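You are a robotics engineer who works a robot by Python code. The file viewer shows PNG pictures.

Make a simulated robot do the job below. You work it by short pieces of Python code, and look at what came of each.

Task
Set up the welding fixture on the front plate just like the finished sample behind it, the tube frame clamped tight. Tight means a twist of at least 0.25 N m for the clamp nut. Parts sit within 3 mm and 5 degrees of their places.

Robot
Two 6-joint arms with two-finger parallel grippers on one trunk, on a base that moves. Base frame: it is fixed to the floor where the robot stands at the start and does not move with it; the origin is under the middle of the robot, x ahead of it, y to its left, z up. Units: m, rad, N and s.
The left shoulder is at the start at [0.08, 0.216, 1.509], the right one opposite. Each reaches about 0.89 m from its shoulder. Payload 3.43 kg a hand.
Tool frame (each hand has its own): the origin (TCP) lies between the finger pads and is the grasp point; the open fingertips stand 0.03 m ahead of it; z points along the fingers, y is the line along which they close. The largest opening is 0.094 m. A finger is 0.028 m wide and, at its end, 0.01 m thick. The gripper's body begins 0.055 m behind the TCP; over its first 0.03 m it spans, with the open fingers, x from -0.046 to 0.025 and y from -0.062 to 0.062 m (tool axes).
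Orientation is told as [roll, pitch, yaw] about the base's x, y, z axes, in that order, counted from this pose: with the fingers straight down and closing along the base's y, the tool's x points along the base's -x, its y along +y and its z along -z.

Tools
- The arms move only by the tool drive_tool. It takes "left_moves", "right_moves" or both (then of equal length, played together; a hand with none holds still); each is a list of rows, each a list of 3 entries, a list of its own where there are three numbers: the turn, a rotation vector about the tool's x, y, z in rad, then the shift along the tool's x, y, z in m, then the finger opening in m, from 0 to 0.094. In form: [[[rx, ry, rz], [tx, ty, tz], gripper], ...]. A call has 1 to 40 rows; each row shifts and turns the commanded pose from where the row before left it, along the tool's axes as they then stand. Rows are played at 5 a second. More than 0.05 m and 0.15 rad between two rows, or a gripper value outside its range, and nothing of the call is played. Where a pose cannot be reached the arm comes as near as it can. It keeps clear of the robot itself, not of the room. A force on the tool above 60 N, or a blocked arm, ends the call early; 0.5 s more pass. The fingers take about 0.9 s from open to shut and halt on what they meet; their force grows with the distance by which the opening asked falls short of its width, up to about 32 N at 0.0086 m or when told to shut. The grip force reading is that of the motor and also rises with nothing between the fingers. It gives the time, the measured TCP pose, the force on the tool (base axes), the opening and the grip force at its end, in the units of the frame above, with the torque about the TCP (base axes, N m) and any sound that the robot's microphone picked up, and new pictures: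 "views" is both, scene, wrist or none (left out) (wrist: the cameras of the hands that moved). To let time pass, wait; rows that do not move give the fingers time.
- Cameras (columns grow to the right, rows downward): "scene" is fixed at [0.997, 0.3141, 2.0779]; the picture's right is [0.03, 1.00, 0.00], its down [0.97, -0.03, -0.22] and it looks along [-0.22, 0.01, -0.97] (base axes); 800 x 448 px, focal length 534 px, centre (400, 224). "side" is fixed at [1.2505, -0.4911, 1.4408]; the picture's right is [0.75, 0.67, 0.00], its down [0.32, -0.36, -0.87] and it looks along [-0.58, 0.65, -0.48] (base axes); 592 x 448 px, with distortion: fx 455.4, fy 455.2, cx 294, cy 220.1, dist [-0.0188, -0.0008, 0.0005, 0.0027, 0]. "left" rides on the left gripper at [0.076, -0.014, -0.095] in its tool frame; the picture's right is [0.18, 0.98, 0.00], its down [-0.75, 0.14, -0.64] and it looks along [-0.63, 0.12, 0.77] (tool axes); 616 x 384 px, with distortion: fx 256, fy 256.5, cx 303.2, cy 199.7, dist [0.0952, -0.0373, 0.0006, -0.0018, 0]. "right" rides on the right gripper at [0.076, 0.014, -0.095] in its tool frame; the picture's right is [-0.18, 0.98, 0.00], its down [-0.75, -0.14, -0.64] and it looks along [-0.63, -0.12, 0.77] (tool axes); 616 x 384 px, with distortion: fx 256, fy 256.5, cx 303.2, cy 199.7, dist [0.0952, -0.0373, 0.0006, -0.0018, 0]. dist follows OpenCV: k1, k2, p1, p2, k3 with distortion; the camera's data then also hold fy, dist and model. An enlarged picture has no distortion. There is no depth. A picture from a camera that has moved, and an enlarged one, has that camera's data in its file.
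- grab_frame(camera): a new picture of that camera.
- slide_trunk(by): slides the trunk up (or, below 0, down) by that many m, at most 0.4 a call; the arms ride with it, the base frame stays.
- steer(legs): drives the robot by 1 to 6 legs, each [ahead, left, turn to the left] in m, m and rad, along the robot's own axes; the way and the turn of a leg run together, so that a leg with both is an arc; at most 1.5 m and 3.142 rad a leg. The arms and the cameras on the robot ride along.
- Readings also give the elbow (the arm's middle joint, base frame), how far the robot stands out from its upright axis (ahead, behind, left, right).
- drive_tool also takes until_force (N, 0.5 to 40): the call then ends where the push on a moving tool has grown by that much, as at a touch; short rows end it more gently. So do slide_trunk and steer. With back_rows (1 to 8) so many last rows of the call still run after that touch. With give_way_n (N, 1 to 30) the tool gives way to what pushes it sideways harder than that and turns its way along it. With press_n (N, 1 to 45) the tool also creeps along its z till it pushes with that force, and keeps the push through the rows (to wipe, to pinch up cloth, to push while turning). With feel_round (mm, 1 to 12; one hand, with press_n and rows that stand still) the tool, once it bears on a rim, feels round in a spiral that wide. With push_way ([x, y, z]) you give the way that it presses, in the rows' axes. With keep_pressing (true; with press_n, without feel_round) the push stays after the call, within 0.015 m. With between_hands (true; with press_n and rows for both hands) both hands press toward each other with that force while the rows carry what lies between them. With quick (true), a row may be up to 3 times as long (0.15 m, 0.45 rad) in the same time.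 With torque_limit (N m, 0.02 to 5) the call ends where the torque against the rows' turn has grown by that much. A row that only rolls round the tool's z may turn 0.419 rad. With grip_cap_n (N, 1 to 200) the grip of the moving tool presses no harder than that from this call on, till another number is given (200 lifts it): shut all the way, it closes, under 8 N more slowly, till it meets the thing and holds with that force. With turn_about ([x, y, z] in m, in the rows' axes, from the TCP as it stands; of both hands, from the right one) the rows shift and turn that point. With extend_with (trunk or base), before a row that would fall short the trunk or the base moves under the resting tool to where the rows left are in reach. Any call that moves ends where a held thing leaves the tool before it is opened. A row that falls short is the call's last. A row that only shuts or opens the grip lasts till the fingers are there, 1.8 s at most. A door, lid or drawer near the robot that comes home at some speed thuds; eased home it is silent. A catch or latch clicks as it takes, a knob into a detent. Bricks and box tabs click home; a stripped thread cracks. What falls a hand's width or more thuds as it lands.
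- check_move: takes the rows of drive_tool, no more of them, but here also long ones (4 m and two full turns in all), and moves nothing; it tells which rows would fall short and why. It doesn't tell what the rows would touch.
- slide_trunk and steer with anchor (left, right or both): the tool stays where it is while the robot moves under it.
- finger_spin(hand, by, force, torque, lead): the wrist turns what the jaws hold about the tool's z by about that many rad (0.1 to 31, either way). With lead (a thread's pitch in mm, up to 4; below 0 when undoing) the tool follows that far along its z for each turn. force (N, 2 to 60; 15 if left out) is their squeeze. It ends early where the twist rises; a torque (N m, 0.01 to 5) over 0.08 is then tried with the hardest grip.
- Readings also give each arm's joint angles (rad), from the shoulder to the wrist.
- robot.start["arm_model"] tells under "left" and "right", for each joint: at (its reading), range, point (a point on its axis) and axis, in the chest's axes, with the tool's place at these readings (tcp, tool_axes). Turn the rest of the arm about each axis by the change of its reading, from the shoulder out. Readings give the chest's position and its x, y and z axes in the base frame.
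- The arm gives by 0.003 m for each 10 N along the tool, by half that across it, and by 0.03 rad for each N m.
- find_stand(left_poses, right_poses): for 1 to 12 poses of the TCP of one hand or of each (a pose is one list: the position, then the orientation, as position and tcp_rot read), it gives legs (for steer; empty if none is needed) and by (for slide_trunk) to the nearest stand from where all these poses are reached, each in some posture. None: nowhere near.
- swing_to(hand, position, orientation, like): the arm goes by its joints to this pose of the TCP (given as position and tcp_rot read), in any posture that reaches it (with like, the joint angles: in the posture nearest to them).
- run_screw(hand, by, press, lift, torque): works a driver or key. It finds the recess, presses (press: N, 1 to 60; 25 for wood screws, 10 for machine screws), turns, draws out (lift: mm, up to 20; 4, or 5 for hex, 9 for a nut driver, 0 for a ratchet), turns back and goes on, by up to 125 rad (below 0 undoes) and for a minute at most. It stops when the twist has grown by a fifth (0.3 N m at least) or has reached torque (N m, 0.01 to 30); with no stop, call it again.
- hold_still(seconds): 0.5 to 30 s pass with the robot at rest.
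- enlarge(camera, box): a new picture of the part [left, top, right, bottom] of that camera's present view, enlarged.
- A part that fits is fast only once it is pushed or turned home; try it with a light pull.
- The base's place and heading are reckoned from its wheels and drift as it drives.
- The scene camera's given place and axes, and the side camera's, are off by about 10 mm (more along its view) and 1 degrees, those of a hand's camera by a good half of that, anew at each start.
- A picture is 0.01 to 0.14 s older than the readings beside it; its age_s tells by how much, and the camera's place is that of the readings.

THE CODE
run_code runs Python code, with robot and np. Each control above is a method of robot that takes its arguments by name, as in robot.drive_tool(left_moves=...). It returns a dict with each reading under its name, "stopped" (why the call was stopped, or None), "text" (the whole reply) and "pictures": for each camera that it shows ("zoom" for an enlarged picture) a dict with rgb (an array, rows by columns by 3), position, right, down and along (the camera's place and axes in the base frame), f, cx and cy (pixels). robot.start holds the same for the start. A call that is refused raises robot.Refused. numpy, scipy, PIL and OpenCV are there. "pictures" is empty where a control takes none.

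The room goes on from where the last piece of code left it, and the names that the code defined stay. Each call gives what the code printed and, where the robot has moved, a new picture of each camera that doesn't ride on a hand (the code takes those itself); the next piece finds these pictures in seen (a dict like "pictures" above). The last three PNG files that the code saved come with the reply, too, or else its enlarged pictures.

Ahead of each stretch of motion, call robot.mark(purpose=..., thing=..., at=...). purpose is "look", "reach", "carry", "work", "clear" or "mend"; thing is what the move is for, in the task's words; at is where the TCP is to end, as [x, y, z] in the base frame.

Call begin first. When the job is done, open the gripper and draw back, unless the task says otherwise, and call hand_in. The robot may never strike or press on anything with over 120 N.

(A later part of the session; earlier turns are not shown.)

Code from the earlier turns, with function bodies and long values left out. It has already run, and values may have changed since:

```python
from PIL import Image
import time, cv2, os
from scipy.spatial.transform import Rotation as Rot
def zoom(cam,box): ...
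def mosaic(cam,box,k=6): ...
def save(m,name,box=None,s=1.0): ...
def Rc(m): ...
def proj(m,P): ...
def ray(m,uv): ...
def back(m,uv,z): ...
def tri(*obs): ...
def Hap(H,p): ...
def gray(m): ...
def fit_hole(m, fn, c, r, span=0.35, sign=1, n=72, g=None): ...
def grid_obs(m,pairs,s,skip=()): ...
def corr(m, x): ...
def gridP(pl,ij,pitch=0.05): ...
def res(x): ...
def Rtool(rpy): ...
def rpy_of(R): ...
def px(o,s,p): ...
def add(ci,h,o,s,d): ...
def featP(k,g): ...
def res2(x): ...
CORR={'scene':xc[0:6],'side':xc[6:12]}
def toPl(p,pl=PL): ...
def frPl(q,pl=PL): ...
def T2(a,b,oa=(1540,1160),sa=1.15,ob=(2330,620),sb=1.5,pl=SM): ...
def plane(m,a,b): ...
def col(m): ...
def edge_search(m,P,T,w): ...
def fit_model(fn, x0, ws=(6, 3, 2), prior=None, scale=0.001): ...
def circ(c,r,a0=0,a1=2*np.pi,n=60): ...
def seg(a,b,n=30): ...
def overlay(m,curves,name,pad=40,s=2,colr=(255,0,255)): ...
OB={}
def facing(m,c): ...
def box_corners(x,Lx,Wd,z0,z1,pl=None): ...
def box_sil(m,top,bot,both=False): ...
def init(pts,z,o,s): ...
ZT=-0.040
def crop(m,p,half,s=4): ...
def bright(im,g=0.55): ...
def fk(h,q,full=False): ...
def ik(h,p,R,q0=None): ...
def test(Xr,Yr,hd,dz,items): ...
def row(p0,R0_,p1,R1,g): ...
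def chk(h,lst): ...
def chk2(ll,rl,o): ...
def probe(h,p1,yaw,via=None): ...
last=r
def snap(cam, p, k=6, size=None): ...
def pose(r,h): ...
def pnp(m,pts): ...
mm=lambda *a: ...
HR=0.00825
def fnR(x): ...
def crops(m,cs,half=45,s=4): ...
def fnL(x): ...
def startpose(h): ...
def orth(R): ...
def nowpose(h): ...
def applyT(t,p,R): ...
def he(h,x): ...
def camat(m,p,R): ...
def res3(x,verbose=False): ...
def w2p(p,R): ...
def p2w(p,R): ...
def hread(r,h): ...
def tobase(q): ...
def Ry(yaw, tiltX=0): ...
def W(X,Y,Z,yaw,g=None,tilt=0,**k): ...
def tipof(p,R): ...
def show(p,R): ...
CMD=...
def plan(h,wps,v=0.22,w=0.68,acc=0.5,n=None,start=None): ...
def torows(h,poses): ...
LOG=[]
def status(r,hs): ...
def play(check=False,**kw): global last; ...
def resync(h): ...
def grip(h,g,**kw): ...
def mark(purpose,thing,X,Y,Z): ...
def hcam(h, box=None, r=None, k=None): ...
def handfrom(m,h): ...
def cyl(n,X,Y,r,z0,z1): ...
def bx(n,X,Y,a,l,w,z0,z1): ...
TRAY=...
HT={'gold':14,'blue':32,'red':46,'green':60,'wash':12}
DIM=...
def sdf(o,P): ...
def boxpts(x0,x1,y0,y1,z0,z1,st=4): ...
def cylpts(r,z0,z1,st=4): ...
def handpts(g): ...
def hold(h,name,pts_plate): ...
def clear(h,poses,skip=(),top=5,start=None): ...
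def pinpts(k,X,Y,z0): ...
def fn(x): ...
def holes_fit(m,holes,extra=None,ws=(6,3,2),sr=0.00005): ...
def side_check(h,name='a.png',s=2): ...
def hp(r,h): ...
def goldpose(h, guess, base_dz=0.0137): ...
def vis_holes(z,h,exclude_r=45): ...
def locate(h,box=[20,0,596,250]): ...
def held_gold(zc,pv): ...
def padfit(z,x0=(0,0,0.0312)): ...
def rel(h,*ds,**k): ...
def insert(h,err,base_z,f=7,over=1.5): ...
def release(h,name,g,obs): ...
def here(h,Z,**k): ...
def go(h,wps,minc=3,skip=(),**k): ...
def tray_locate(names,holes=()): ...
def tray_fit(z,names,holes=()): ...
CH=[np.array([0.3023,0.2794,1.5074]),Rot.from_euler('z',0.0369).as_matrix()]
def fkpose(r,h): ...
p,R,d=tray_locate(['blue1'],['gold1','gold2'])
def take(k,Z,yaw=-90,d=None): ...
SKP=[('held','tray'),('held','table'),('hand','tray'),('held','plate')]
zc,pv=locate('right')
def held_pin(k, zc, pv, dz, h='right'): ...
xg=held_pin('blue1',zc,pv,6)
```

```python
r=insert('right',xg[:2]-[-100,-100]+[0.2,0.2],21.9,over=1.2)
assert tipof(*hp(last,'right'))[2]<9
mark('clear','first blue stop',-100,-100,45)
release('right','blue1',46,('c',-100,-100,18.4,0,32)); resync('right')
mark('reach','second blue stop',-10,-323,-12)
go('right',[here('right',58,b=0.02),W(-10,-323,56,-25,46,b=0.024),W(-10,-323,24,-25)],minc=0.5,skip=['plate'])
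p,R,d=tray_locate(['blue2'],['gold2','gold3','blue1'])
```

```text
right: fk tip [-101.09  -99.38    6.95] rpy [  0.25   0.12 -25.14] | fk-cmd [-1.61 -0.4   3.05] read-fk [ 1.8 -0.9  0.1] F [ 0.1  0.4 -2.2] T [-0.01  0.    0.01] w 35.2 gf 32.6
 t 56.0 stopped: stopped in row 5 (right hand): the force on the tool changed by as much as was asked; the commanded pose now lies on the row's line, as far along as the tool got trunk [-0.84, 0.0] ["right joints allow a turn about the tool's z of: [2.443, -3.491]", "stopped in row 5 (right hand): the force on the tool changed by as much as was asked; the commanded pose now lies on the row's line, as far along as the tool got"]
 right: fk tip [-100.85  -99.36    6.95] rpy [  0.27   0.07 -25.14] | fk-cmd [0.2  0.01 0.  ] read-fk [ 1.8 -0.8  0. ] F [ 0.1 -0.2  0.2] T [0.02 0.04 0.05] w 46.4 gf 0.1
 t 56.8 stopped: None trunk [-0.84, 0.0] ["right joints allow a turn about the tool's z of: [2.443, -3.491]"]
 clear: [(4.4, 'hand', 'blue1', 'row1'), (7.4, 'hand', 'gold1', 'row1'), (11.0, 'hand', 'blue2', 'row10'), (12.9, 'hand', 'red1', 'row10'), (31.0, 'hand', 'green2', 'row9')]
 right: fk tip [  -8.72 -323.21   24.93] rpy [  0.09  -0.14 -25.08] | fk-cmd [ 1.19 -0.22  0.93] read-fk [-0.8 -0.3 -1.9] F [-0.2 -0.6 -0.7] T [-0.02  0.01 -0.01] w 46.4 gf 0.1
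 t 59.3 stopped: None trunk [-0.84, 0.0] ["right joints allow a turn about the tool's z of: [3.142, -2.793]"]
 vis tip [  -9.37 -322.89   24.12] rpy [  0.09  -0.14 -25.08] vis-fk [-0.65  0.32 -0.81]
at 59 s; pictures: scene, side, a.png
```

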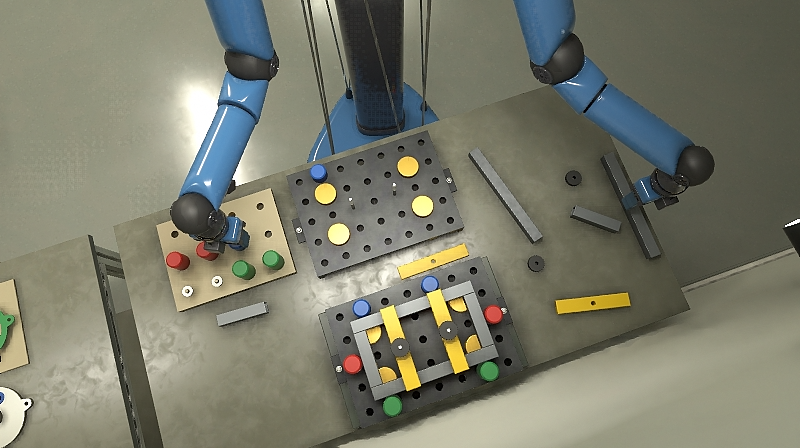

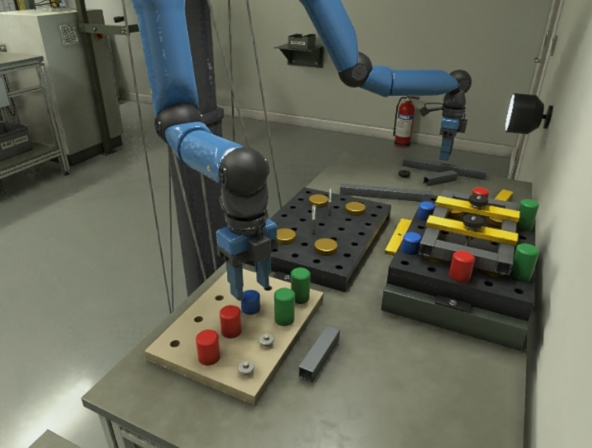

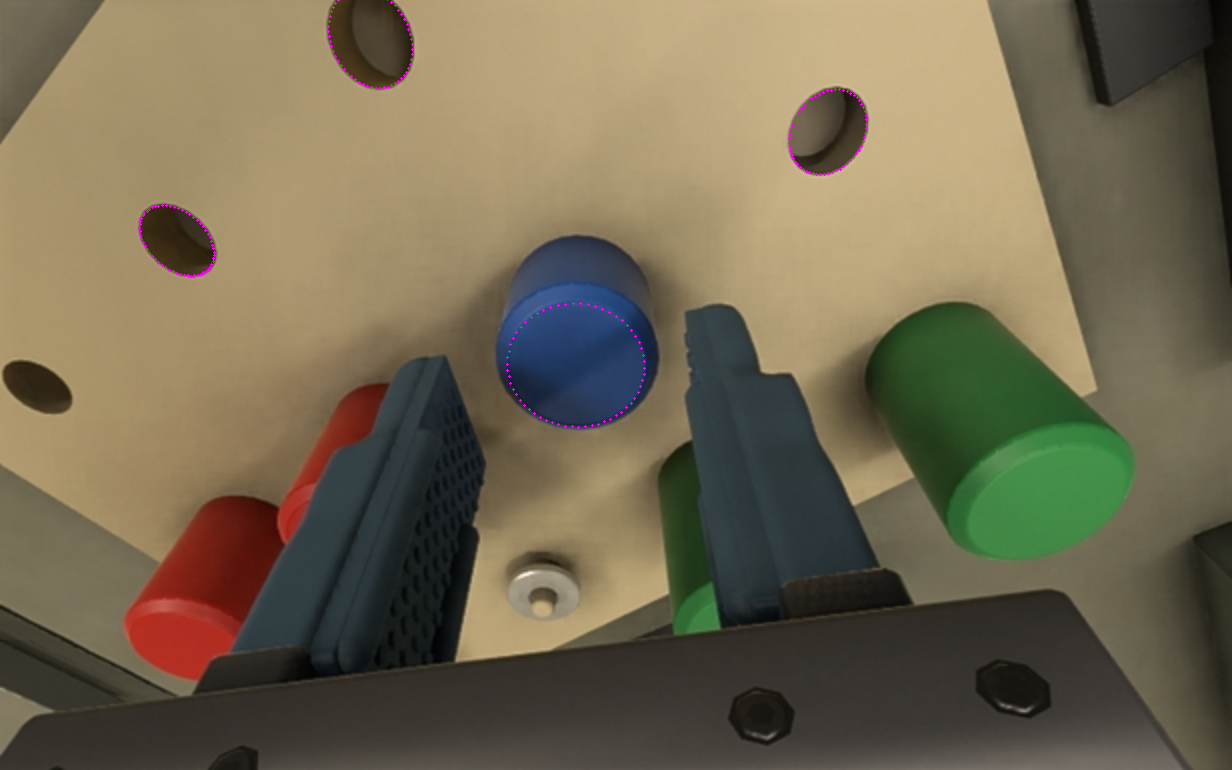

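```python
take('blue2',-12,-25,d=d)
mark('carry','second blue stop',-100,50,6)
pr=plan('right',[here('right',10,v=0.06,b=0),here('right',54,b=0.025),W(-50,-100,54,-25,b=0.06),W(-100,50,50,-25,b=0.016),W(-100,50,27,-25)],v=0.19,acc=0.4)
assert clear('right',pr,skip=SKP)>5 and play(check=True,right=pr)
r=play(right=pr)
zc,pv=locate('right'); xg=held_pin('blue2',zc,pv,6.5)
```

```text
right: fk tip [  -9.92 -322.39  -12.44] rpy [  0.11  -0.02 -25.1 ] | fk-cmd [ 0.05  0.56 -0.44] read-fk [ 0.7 -1.5 -0.8] F [-0.  -0.1 -0.4] T [-0.02  0.01  0.01] w 46.4 gf 0.0
 t 60.5 stopped: None trunk [-0.84, 0.0] ["right joints allow a turn about the tool's z of: [3.142, -2.793]"]
 right: fk tip [  -8.84 -323.12  -11.05] rpy [  0.09  -0.14 -25.1 ] | fk-cmd [ 1.07 -0.13  0.95] read-fk [-0.2 -0.7 -0.2] F [-2.  -0.4  0.1] T [-0.02 -0.    0.04] w 35.5 gf 31.7
 t 61.5 stopped: None trunk [-0.84, 0.0] ["right joints allow a turn about the tool's z of: [3.142, -2.793]"]
 clear: [(13.2, 'held', 'gold1', 'row11'), (13.6, 'hand', 'red1', 'row2'), (16.7, 'held', 'blue1', 'row11'), (19.1, 'hand', 'gold3', 'row16'), (21.1, 'hand', 'blue1', 'row11')]
16 rows: every row is in reach
 right: fk tip [-101.21   49.39   27.05] rpy [  0.04  -0.04 -25.1 ] | fk-cmd [-1.24 -0.62  0.05] read-fk [ 0.  -0.8 -0.2] F [ 0.  -0.6  0.2] T [-0.01 -0.01 -0.01] w 35.5 gf 32.2
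 t 65.2 stopped: None trunk [-0.84, 0.0] ["right joints allow a turn about the tool's z of: [1.92, -4.014]"]
 vis 4 holes tip [-102.29   48.74   27.65] rpy [  0.04  -0.05 -25.1 ] vis-fk [-1.08 -0.65  0.6 ]
 pin base [-102.3815   48.8143   22.178 ] 0.24968783934068817 from tip [-0.0916  0.0706 -5.4708]
at 65 s; pictures: scene, side, a.png
```

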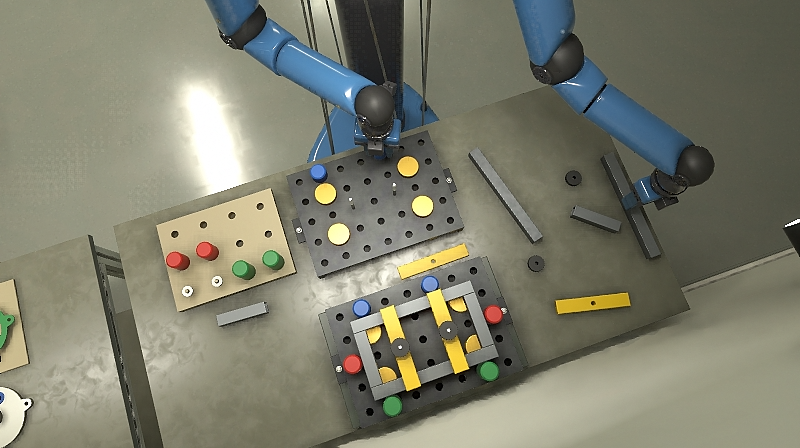

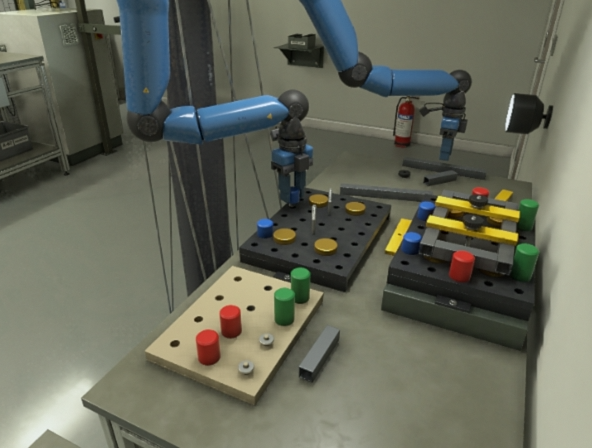

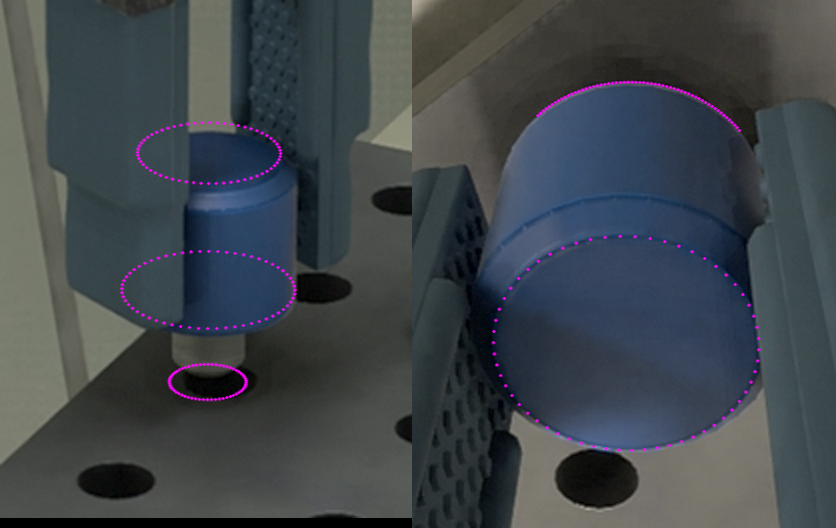

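```python
def held_pin(k,zc,pv,dz,h='right'):
    H=HT[k[:-1]]/1000; tp=tipof(*pv); zs=snap('side',frPl(tp/1000)); z2=hcam(h,[170,90,450,310]); z2=camat(z2,zc['position'],Rc(zc))
    yaw=np.degrees(rpy_of(pv[1])[2])
    def fn(x):
        c=frPl(x[:3]); t=c+[0,0,H]; aD=facing(zs,c); aH=facing(z2,c)
        zz=corr(z2,np.r_[0,0,0,0,0,x[3]]); zz['c']=col(z2)
        o=[(zz,*circ(t,0.015,aH-2.0,aH+2.0)),(zz,*circ(c,0.0184,aH-0.8,aH+0.8))]
        if abs(yaw+90)<20: o+=[(zs,*circ(c,0.0184,aD-1.4,aD+0.3)),(zs,*circ(t,0.015,aD+3.0,aD+6.2))]
        else: o+=[(zs,*circ(c,0.0184,aD-0.1,aD+1.4)),(zs,*circ(t,0.015,aD-0.1,aD+3.2))]
        return o
    x,e,n=fit_model(fn,np.r_[tp/1000-[0,0,dz/1000],0],ws=(10,5,2),prior=lambda x:np.repeat(x[3]/0.001*0.3,20)); print(' pin base',x*1000,e,'from tip',x[:3]*1000-tp)
    cs=[circ(frPl(x[:3]),0.0184)[0],circ(frPl(x[:3])+[0,0,H],0.015)[0],circ(frPl([x[0],x[1],0]),HR)[0]]
    a=overlay(zs,cs,None,s=2,pad=60); b=overlay(fn(x)[0][0],[P for m,P,T in fn(x)[:2]],None,s=2)
    Hh=max(a.shape[0],b.shape[0]); Image.fromarray(bright(np.hstack([np.pad(i,((0,Hh-i.shape[0]),(0,0),(0,0))) for i in(a,b)]),0.75)).save('b.png')
    return x[:3]*1000
xg=held_pin('blue2',zc,pv,7)
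assert np.abs(xg-[-101.7,48.6,20.5]).max()<1.2
r=insert('right',xg[:2]-[-100,50],xg[2],over=1.2)
assert tipof(*hp(last,'right'))[2]<9
mark('clear','second blue stop',-100,50,45)
release('right','blue2',46,('c',-100,50,18.4,0,32)); resync('right')
mark('reach','first green stop',60,-255,12)
go('right',[here('right',56,b=0.018),W(-58,-70,60,-25,b=0.06),W(60,-255,78,-25,46,b=0.02),W(60,-255,52,-25)],minc=0.5,skip=['plate'])
p,R,d=tray_locate(['green1'],['blue1','blue2'])
```

```text
pin base [-101.9083   48.4416   20.4012   -0.2085] 0.22539244175048867 from tip [ 0.3816 -0.3021 -7.2476]
 right: fk tip [-98.5   50.7   21.31] rpy [  0.09  -0.07 -25.16] | fk-cmd [-0.46 -0.88 15.91] read-fk [ 0.7  1.  -1. ] F [-0.3  0.3 -0.2] T [-0.02  0.05 -0.01] w 35.5 gf 31.9
 t 66.4 stopped: stopped in row 4 (right hand): the force on the tool changed by as much as was asked; the commanded pose now lies on the row's line, as far along as the tool got trunk [-0.84, 0.0] ["right joints allow a turn about the tool's z of: [1.92, -4.014]", "stopped in row 4 (right hand): the force on the tool changed by as much as was asked; the commanded pose now lies on the row's line, as far along as the tool got"]
Traceback (most recent call last):
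  File "code47", line 20, in <module>
    assert tipof(*hp(last,'right'))[2]<9
           ^^^^^^^^^^^^^^^^^^^^^^^^^^^^^
AssertionError
at 66 s; pictures: scene, side, b.png
```

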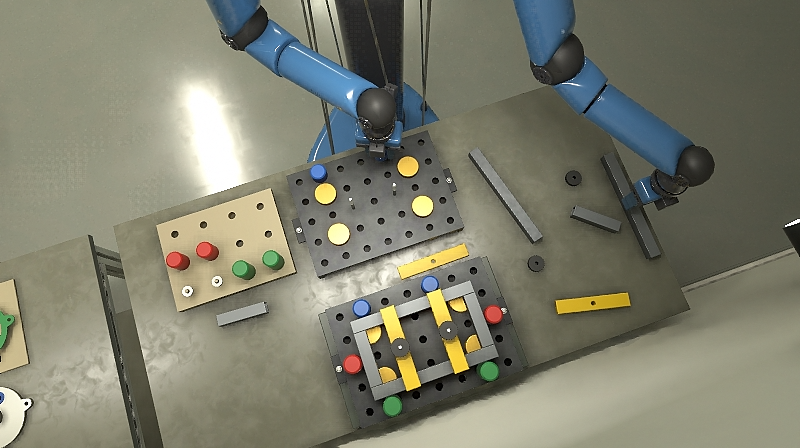

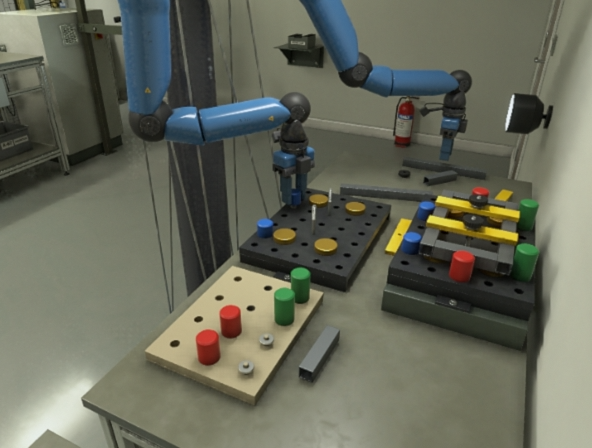

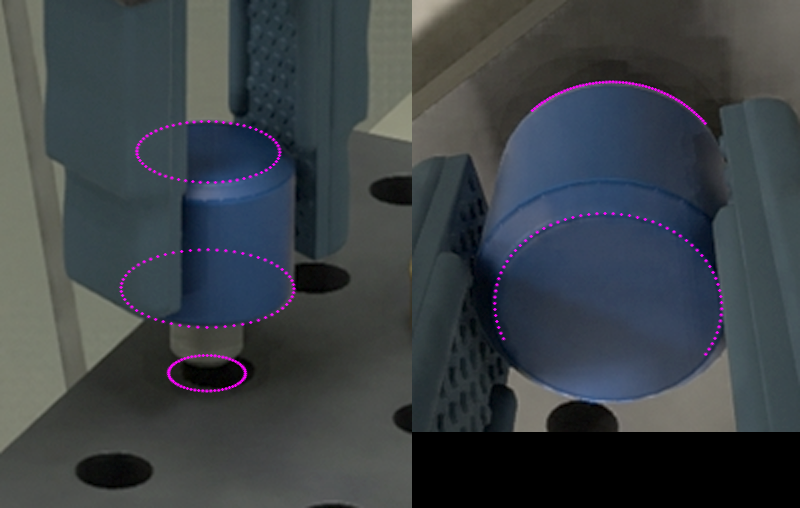

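```python
zc,pv=locate('right'); xg=held_pin('blue2',zc,pv,7)
zs=snap('side',frPl(mm(-100,50,15))); Image.fromarray(bright(crop(zs,frPl(mm(-100,50,15)),90,5),0.6)).save('a.png')
```

```text
vis 4 holes tip [-99.38  50.8   21.45] rpy [  0.09  -0.07 -25.16] vis-fk [-0.89  0.09  0.14]
 pin base [-98.8931  50.4624  14.7398   0.5083] 0.2060265310521649 from tip [ 0.4871 -0.3328 -6.7074]
at 66 s; pictures: b.png, a.png
```

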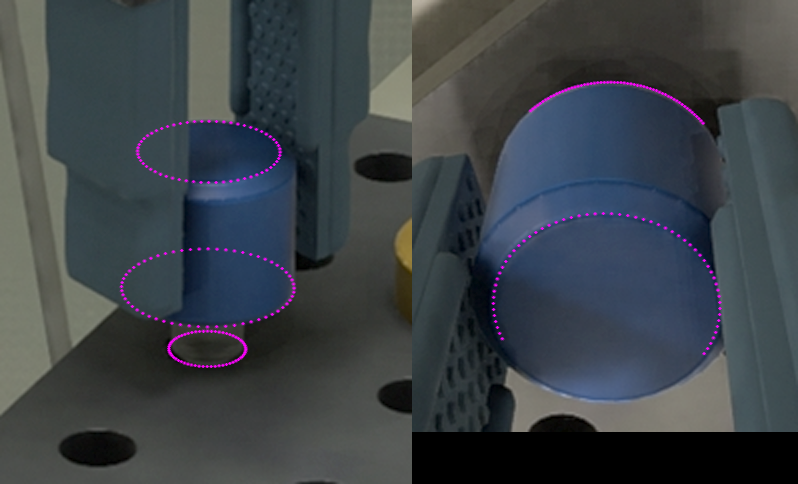

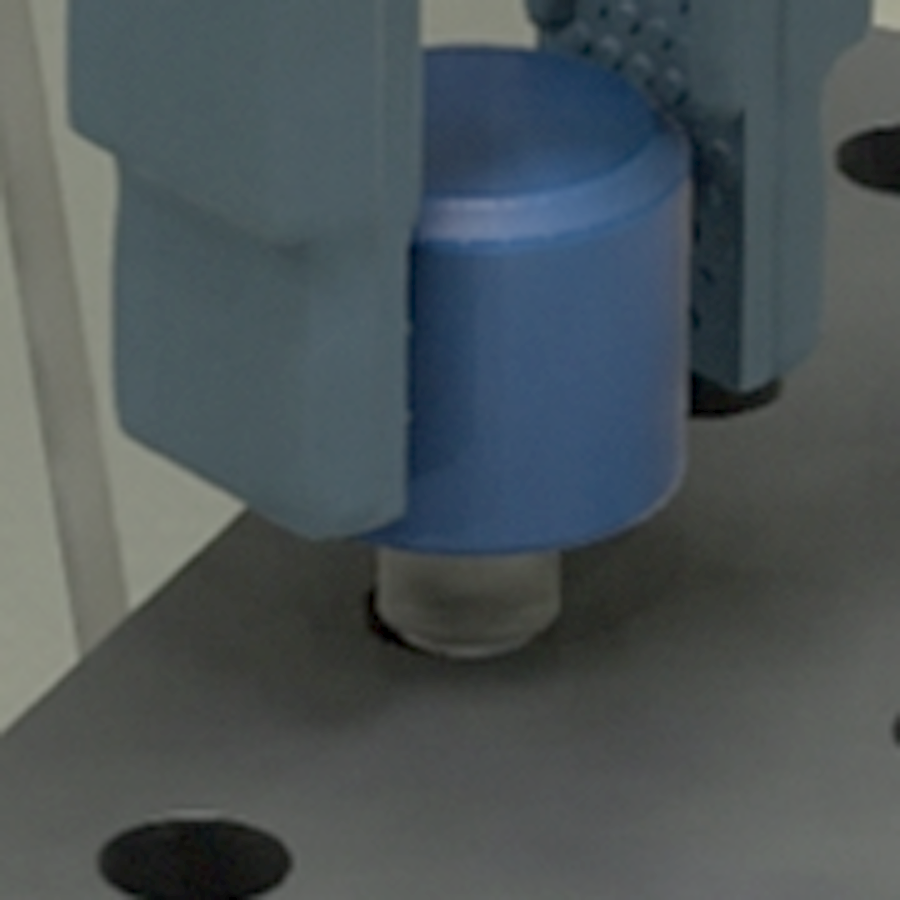

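```python
def insert(h,err,base_z,f=12,over=1.2,first=1.0):
    r=play(**{h:plan(h,[*rel(h,(-err[0],-err[1],-first),b=0,v=0.012),*rel(h,(-err[0],-err[1],-base_z-over))],v=0.025)},until_force=f)
    if r['stopped']: resync(h)
    return r
r=insert('right',xg[:2]-[-100,50],xg[2],first=0.2)
assert tipof(*hp(last,'right'))[2]<9
mark('clear','second blue stop',-100,50,45)
release('right','blue2',46,('c',-100,50,18.4,0,32)); resync('right')
mark('reach','first green stop',60,-255,12)
go('right',[here('right',56,b=0.018),W(-58,-70,60,-25,b=0.06),W(60,-255,78,-25,46,b=0.02),W(60,-255,52,-25)],minc=0.5,skip=['plate'])
p,R,d=tray_locate(['green1'],['blue1','blue2'])
```

```text
right: fk tip [-99.55  50.61   6.05] rpy [  0.04  -0.04 -25.04] | fk-cmd [0.08 0.39 0.68] read-fk [ 0.2 -0.4 -0.1] F [ 0.5 -2.2  3.2] T [-0.03 -0.02  0.  ] w 35.5 gf 31.9
 t 67.7 stopped: None trunk [-0.84, 0.0] ["right joints allow a turn about the tool's z of: [1.92, -4.014]"]
 right: fk tip [-99.55  50.61   6.05] rpy [  0.04  -0.04 -25.04] | fk-cmd [0.08 0.39 0.68] read-fk [ 0.5 -0.3 -0.4] F [ 0.  -0.5 -0.2] T [-0.02  0.02  0.01] w 46.3 gf 0.1
 t 69.3 stopped: None trunk [-0.84, 0.0] ["right joints allow a turn about the tool's z of: [1.92, -4.014]"]
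 clear: [(3.9, 'hand', 'blue2', 'row1'), (8.3, 'hand', 'gold3', 'row1'), (11.0, 'hand', 'green1', 'row12'), (16.3, 'hand', 'green2', 'row12'), (17.6, 'hand', 'stud1', 'row6')]
 right: fk tip [  60.48 -254.54   52.14] rpy [ -0.12   0.1  -24.67] | fk-cmd [0.55 0.5  0.14] read-fk [ 0.4 -1.4 -0.3] F [-0.4  0.2  0.7] T [0.02 0.   0.01] w 46.3 gf 0.1
 t 72.2 stopped: None trunk [-0.84, 0.0] ["right joints allow a turn about the tool's z of: [2.793, -2.967]"]
 vis tip [  60.47 -254.55   51.39] rpy [ -0.12   0.1  -24.66] vis-fk [-0.01 -0.01 -0.75]
at 72 s; pictures: scene, side, a.png
```

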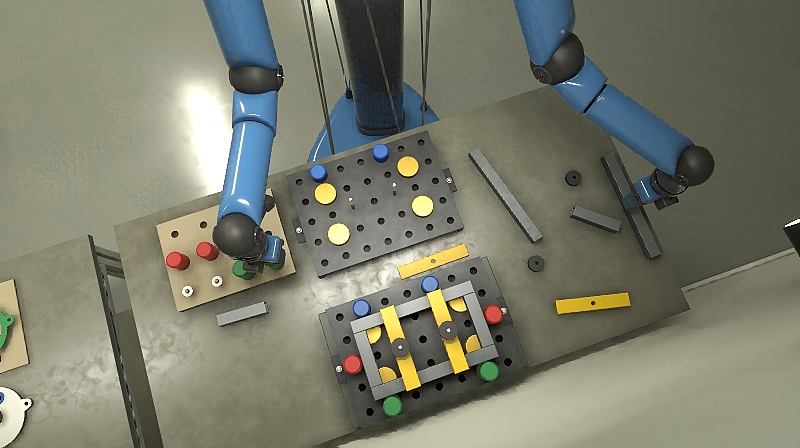

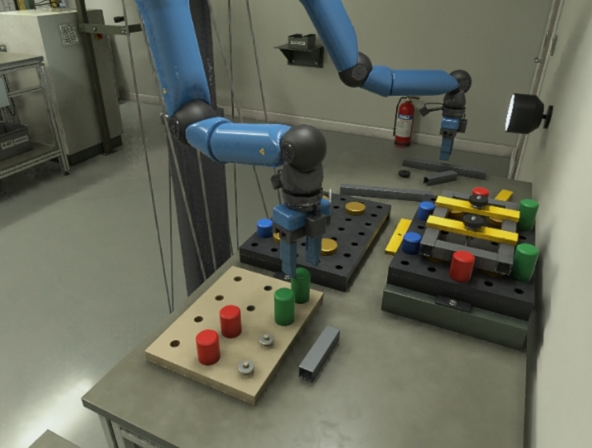

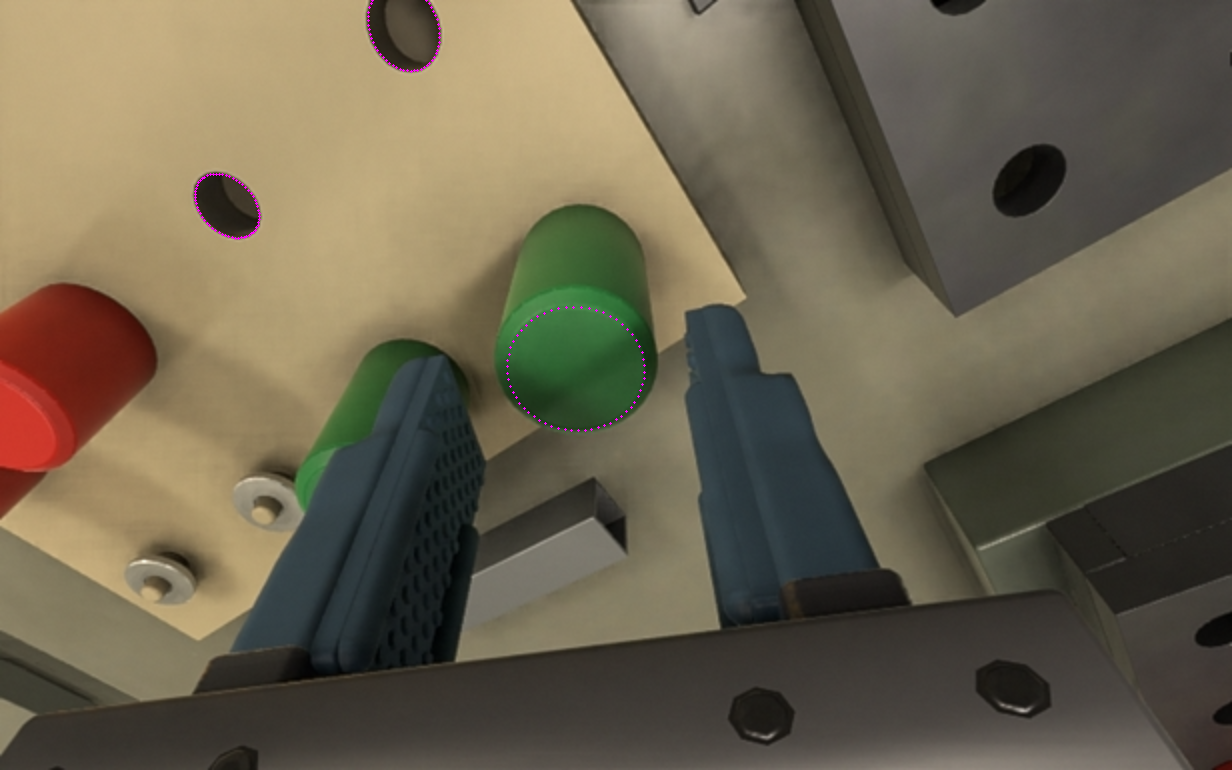

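```python
take('green1',10,-25,d=d)
mark('carry','first green stop',100,-100,28)
go('right',[here('right',32,v=0.06,b=0),here('right',68,b=0.022),W(100,-100,68,-25,b=0.014),W(100,-100,49.5,-25)],skip=SKP,v=0.19,acc=0.4,minc=5)
zc,pv=locate('right'); xg=held_pin('green1',zc,pv,28)
```

```text
right: fk tip [  61.07 -255.01   10.36] rpy [ -0.17  -0.02 -25.06] | fk-cmd [1.09 0.07 0.36] read-fk [-0.8 -1.4 -0.6] F [-0.3 -0.4 -0.5] T [-0.    0.02  0.01] w 46.3 gf 0.0
 t 73.4 stopped: None trunk [-0.84, 0.0] ["right joints allow a turn about the tool's z of: [2.793, -2.967]"]
 right: fk tip [  60.16 -254.68    9.72] rpy [ -0.19   0.21 -25.06] | fk-cmd [ 0.3   0.36 -0.28] read-fk [ 0.4 -1.8  0.3] F [-0.  -0.5 -0.5] T [-0.02 -0.04  0.02] w 35.8 gf 31.8
 t 75.0 stopped: None trunk [-0.84, 0.0] ["right joints allow a turn about the tool's z of: [2.793, -2.967]"]
 clear: [(10.1, 'held', 'gold2', 'row10'), (13.4, 'hand', 'green2', 'row1'), (30.8, 'held', 'green2', 'row1'), (36.1, 'hand', 'gold2', 'row10'), (49.2, 'hand', 'plate', 'row1')]
 right: fk tip [ 100.68 -100.11   49.86] rpy [ -0.18   0.09 -25.06] | fk-cmd [ 0.77 -0.04  0.36] read-fk [-0.5 -1.5 -1.3] F [-0.8 -0.1 -2.3] T [-0.01 -0.01  0.01] w 35.8 gf 31.5
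 t 77.5 stopped: None trunk [-0.84, 0.0] ["right joints allow a turn about the tool's z of: [2.443, -3.491]"]
 vis 2 holes tip [ 100.04 -100.2    49.61] rpy [ -0.18   0.09 -25.07] vis-fk [-0.65 -0.09 -0.25]
 pin base [ 100.0513 -100.1824   22.0229    0.0509] 0.24630466755386904 from tip [  0.0146   0.0159 -27.5881]
at 77 s; pictures: scene, side, b.png
```

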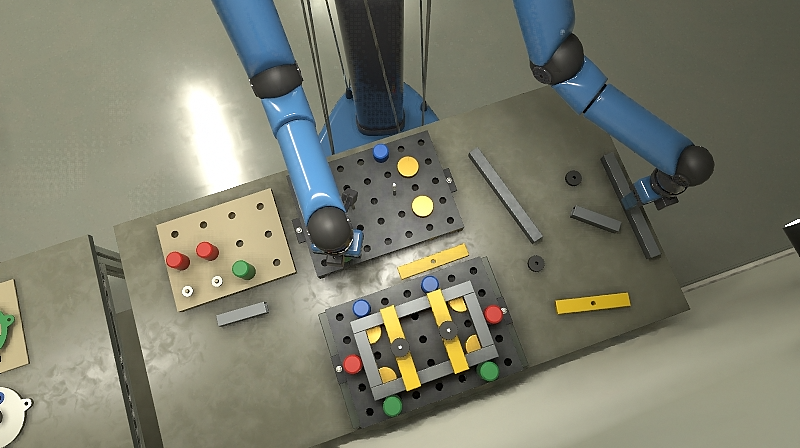

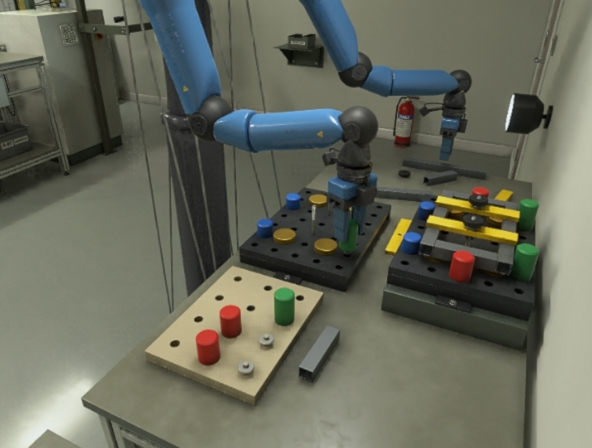

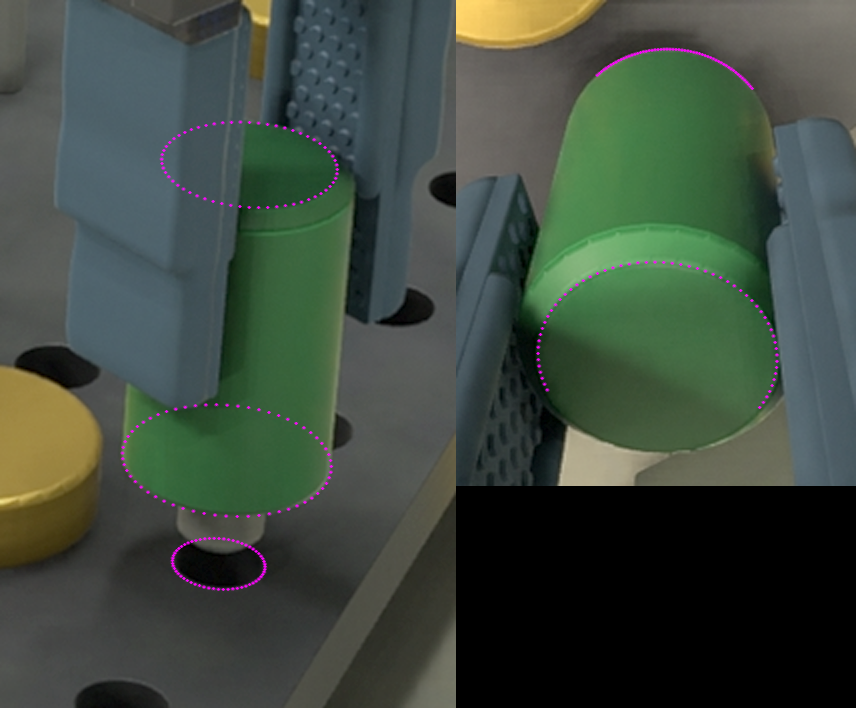

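```python
r=insert('right',xg[:2]-[100,-100],xg[2])
assert tipof(*hp(last,'right'))[2]<31
mark('clear','first green stop',100,-100,75)
release('right','green1',46,('c',100,-100,18.4,0,60)); resync('right')
xs,ys=OB['shortR'][:2]*1000; ya=np.degrees(OB['shortR'][2])-180
mark('reach','right short tube',xs,ys,-36)
pr=plan('right',[here('right',84,b=0.016),W(xs,ys,66,ya,40,b=0.035),W(xs,ys,0,ya)])
assert clear('right',pr)>1 and play(check=True,right=pr)
r=play(right=pr)
# left hand: where is it over the far long tube?
def box_locate(h,k,z0=ZT,box=[60,0,556,300],pose_=None,ends=True):
    l,w_,hh=np.array(DIM[k])/1000; z=hcam(h,box); t,b=box_corners(OB[k] if pose_ is None else pose_,l,w_,z0,z0+hh)
    im=cv2.resize(z['rgb'],None,fx=2,fy=2)
    for P in [seg(t[i],t[(i+1)%4],60)[0] for i in range(4)]+[P for m,P,T in box_sil(z,t,b)]:
        for u in (proj(z,P)+0.5)*2:
            if abs(u).max()<4000: cv2.circle(im,(int(u[0]),int(u[1])),1,(255,0,255),-1)
    return im
Image.fromarray(box_locate('right','shortR')).save('a.png')
side_check('left','b.png')
S1=mosaic('scene',[280,125,475,280]); S1=corr(S1,CORR['scene']); save(S1,'c.png')
```

```text
right: fk tip [ 100.56 -100.12   27.83] rpy [ -0.19   0.09 -25.17] | fk-cmd [ 0.69 -0.24  1.56] read-fk [ 0.3 -0.5 -1.5] F [ 0.1 -0.3 -1.1] T [ 0.01 -0.01 -0.01] w 35.8 gf 32.2
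 t 79.1 stopped: None trunk [-0.84, 0.0] ["right joints allow a turn about the tool's z of: [2.443, -3.491]"]
 right: fk tip [ 100.68 -100.12   27.62] rpy [ -0.21   0.14 -25.17] | fk-cmd [ 0.84 -0.23  1.34] read-fk [ 0.3 -0.4 -1.6] F [ 0.7  0.1 -0.7] T [ 0.01  0.01 -0.01] w 45.7 gf 0.1
 t 80.1 stopped: None trunk [-0.84, 0.0] ["right joints allow a turn about the tool's z of: [2.443, -3.491]"]
 clear: [(4.3, 'hand', 'green1', 'row1'), (16.8, 'hand', 'shortR', 'row14'), (17.1, 'hand', 'gold2', 'row1'), (26.5, 'hand', 'tray', 'row14'), (29.3, 'hand', 'plate', 'row1')]
14 rows: every row is in reach
 right: fk tip [ 145.51 -361.18   -1.48] rpy [  0.08   0.15 -92.85] | fk-cmd [-0.61  0.04 -1.48] read-fk [ 0.  -0.9 -1.4] F [ 0.1 -0.  -0.7] T [ 0.   -0.03 -0.02] w 40.6 gf 0.0
 t 83.5 stopped: None trunk [-0.84, 0.0] ["right joints allow a turn about the tool's z of: [1.745, -4.014]"]
px per mm 3.5253273899267783
at 84 s; pictures: scene, side, a.png, b.png, c.png
```

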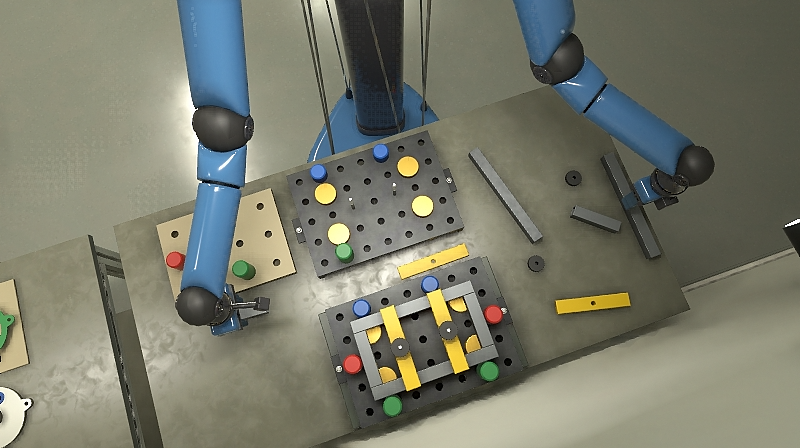

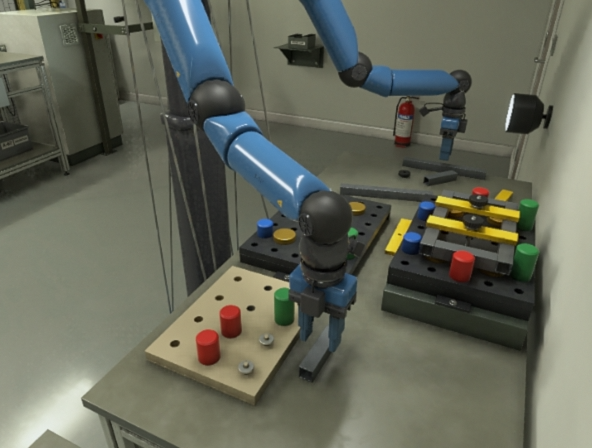

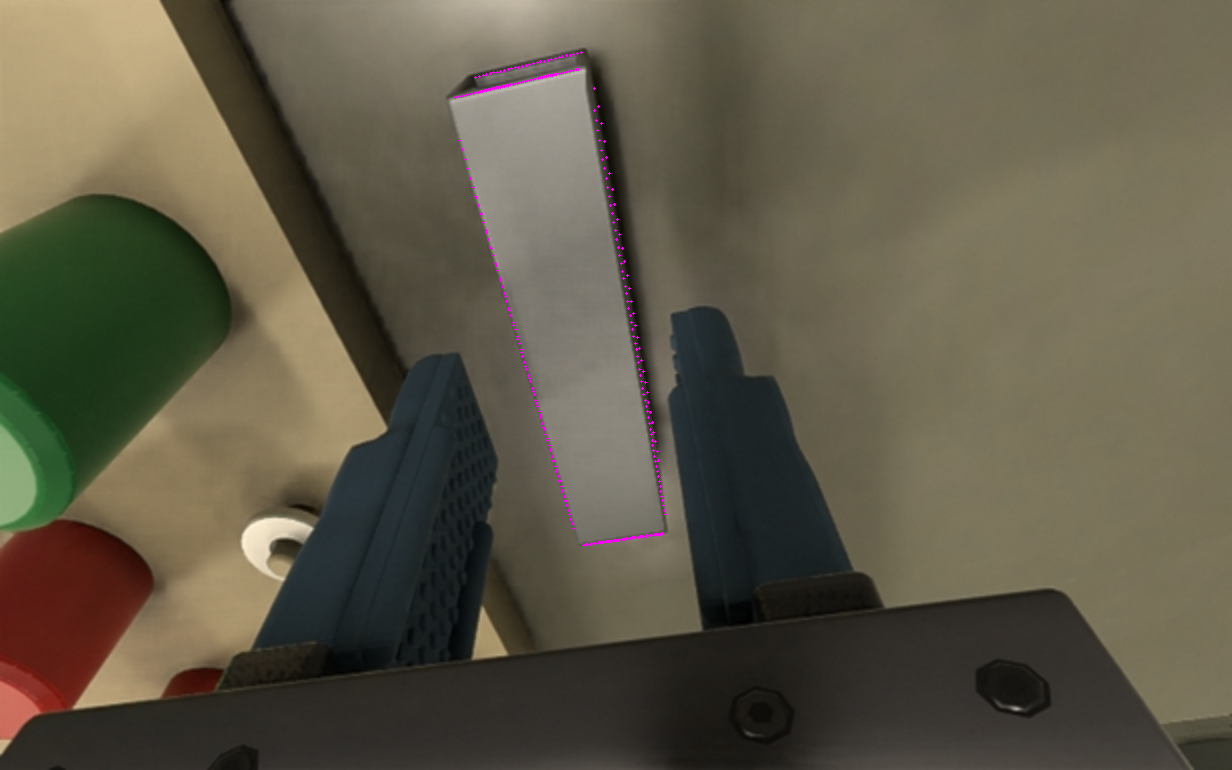

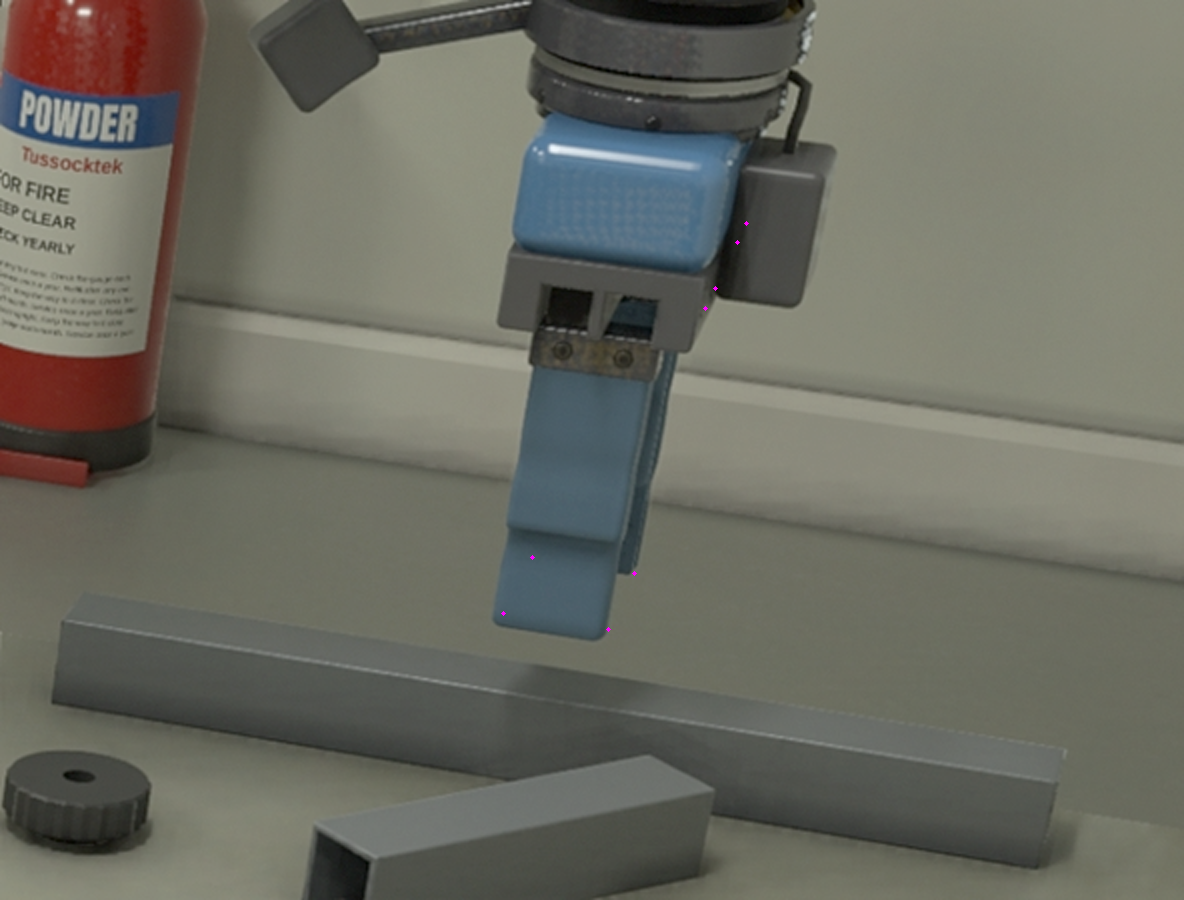

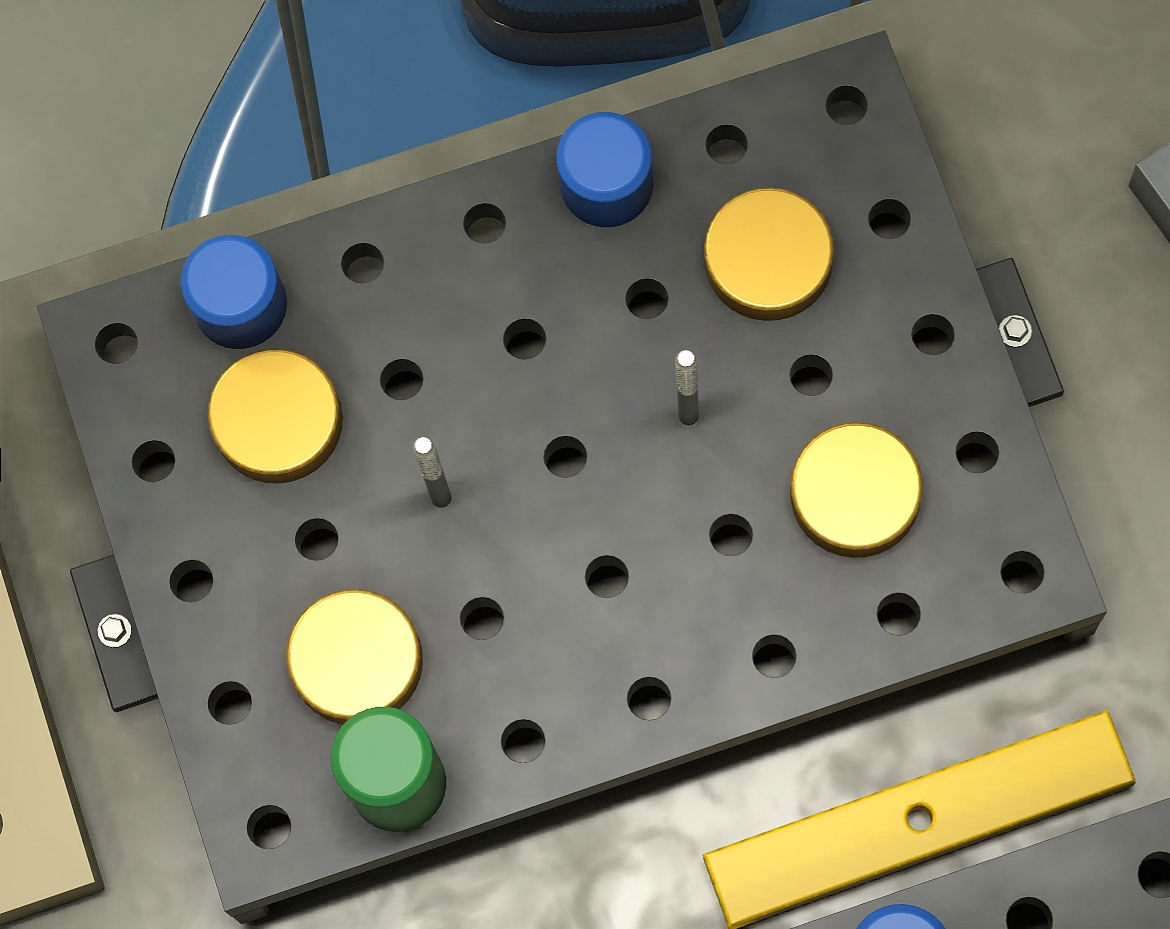

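```python
BODY=np.vstack([boxpts(-25,25,-49,49,-105,-55,6),boxpts(-46,-24,-18,18,-100,-56,6),boxpts(60,110,-35,35,-145,-85,8),cylpts(48,-250,-105,14)])
def boxpts_at(k,X,Y,a,z0):
    l,w_,hh=DIM[k]; return boxpts(-l/2,l/2,-w_/2,w_/2,z0,z0+hh,4)@Rot.from_euler('z',a).as_matrix().T+[X,Y,0]
def take_box(h,k,Z,yaw,d=None,dl=0,tilt=0):
    X,Y=OB[k][:2]*1000; a=OB[k][2]; resync(h)
    if d is not None: CMD[h][0]=CMD[h][0]+np.array(d)/1000
    z0=tipof(*CMD[h][:2])[2]; gx,gy=X+dl*np.cos(a),Y+dl*np.sin(a)
    pr=plan(h,[W(gx,gy,z0-6,yaw,b=0.004,tilt=tilt),W(gx,gy,Z,yaw,tilt=tilt)],v=0.08); clear(h,pr)
    r=play(**{h:pr}); assert not r['stopped']
    r=grip(h,0); assert r[h+'_grasp_force']>25
    hold(h,k,boxpts_at(k,X,Y,a,-40))
mark('reach','far long tube',197.6,564.9,-36)
take_box('left','tubeB',-36,0.4)
mark('carry','back long tube',68,0,18)
pr=plan('left',[here('left',-20,v=0.08,b=0),here('left',45,b=0.03),W(90,270,76,-90,b=0.06),W(65,0,76,-90,b=0.025),W(65,0,27,-90,v=0.1)],v=0.2,acc=0.4,w=0.6)
c=clear('left',pr,skip=[('held','table'),('hand','table')]); ok=play(check=True,left=pr)
assert c>2.5 and ok
r=play(left=pr)
zc,pv=locate('left')
zS=mosaic('scene',[290,125,475,280]); zS=corr(zS,CORR['scene']); save(zS,'a.png')
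save(hcam('left',[20,0,596,330]),'b.png',s=2)
```

```text
clear: [(4.0, 'hand', 'table', 'row4'), (10.0, 'hand', 'tubeB', 'row4'), (16.8, 'hand', 'shortL', 'row4'), (90.7, 'hand', 'nutA', 'row4'), (174.8, 'hand', 'bar2', 'row4')]
 left: fk tip [197.36 565.03 -36.09] rpy [-0.13 -0.03  0.35] | fk-cmd [-0.25  0.24 -0.09] read-fk [ 0.8 -0.8  1. ] F [-0.4 -0.4  0. ] T [ 0.04  0.02 -0.02] w 44.6 gf 0.2
 t 84.7 stopped: None trunk [-0.84, 0.0] ["left joints allow a turn about the tool's z of: [2.443, -3.491]"]
 left: fk tip [197.48 565.11 -36.39] rpy [-0.1  -0.08  0.35] | fk-cmd [-0.16  0.3  -0.39] read-fk [ 0.4 -0.8  0.9] F [0.8 0.6 0.1] T [-0.01 -0.08  0.01] w 24.5 gf 32.0
 t 85.7 stopped: None trunk [-0.84, 0.0] ["left joints allow a turn about the tool's z of: [2.443, -3.491]"]
 clear: [(3.9, 'held', 'green1', 'row25'), (9.2, 'held', 'gold2', 'row27'), (9.5, 'held', 'gold4', 'row27'), (23.2, 'held', 'plate', 'row27'), (23.4, 'hand', 'shortL', 'row1')]
27 rows: every row is in reach
 left: fk tip [65.37 -0.73 27.43] rpy [ -0.1   -0.04 -89.98] | fk-cmd [ 0.42 -0.71  0.43] read-fk [-0.3  0.1 -1.3] F [ 0.6 -0.3 -4.2] T [-0.02 -0.04 -0.01] w 24.5 gf 31.9
 t 91.7 stopped: None trunk [-0.84, 0.0] ["left joints allow a turn about the tool's z of: [2.269, -3.665]"]
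 vis 3 holes tip [65.68  1.04 28.76] rpy [ -0.1   -0.04 -89.98] vis-fk [0.31 1.78 1.33]
at 92 s; pictures: scene, side, a.png, b.png
```

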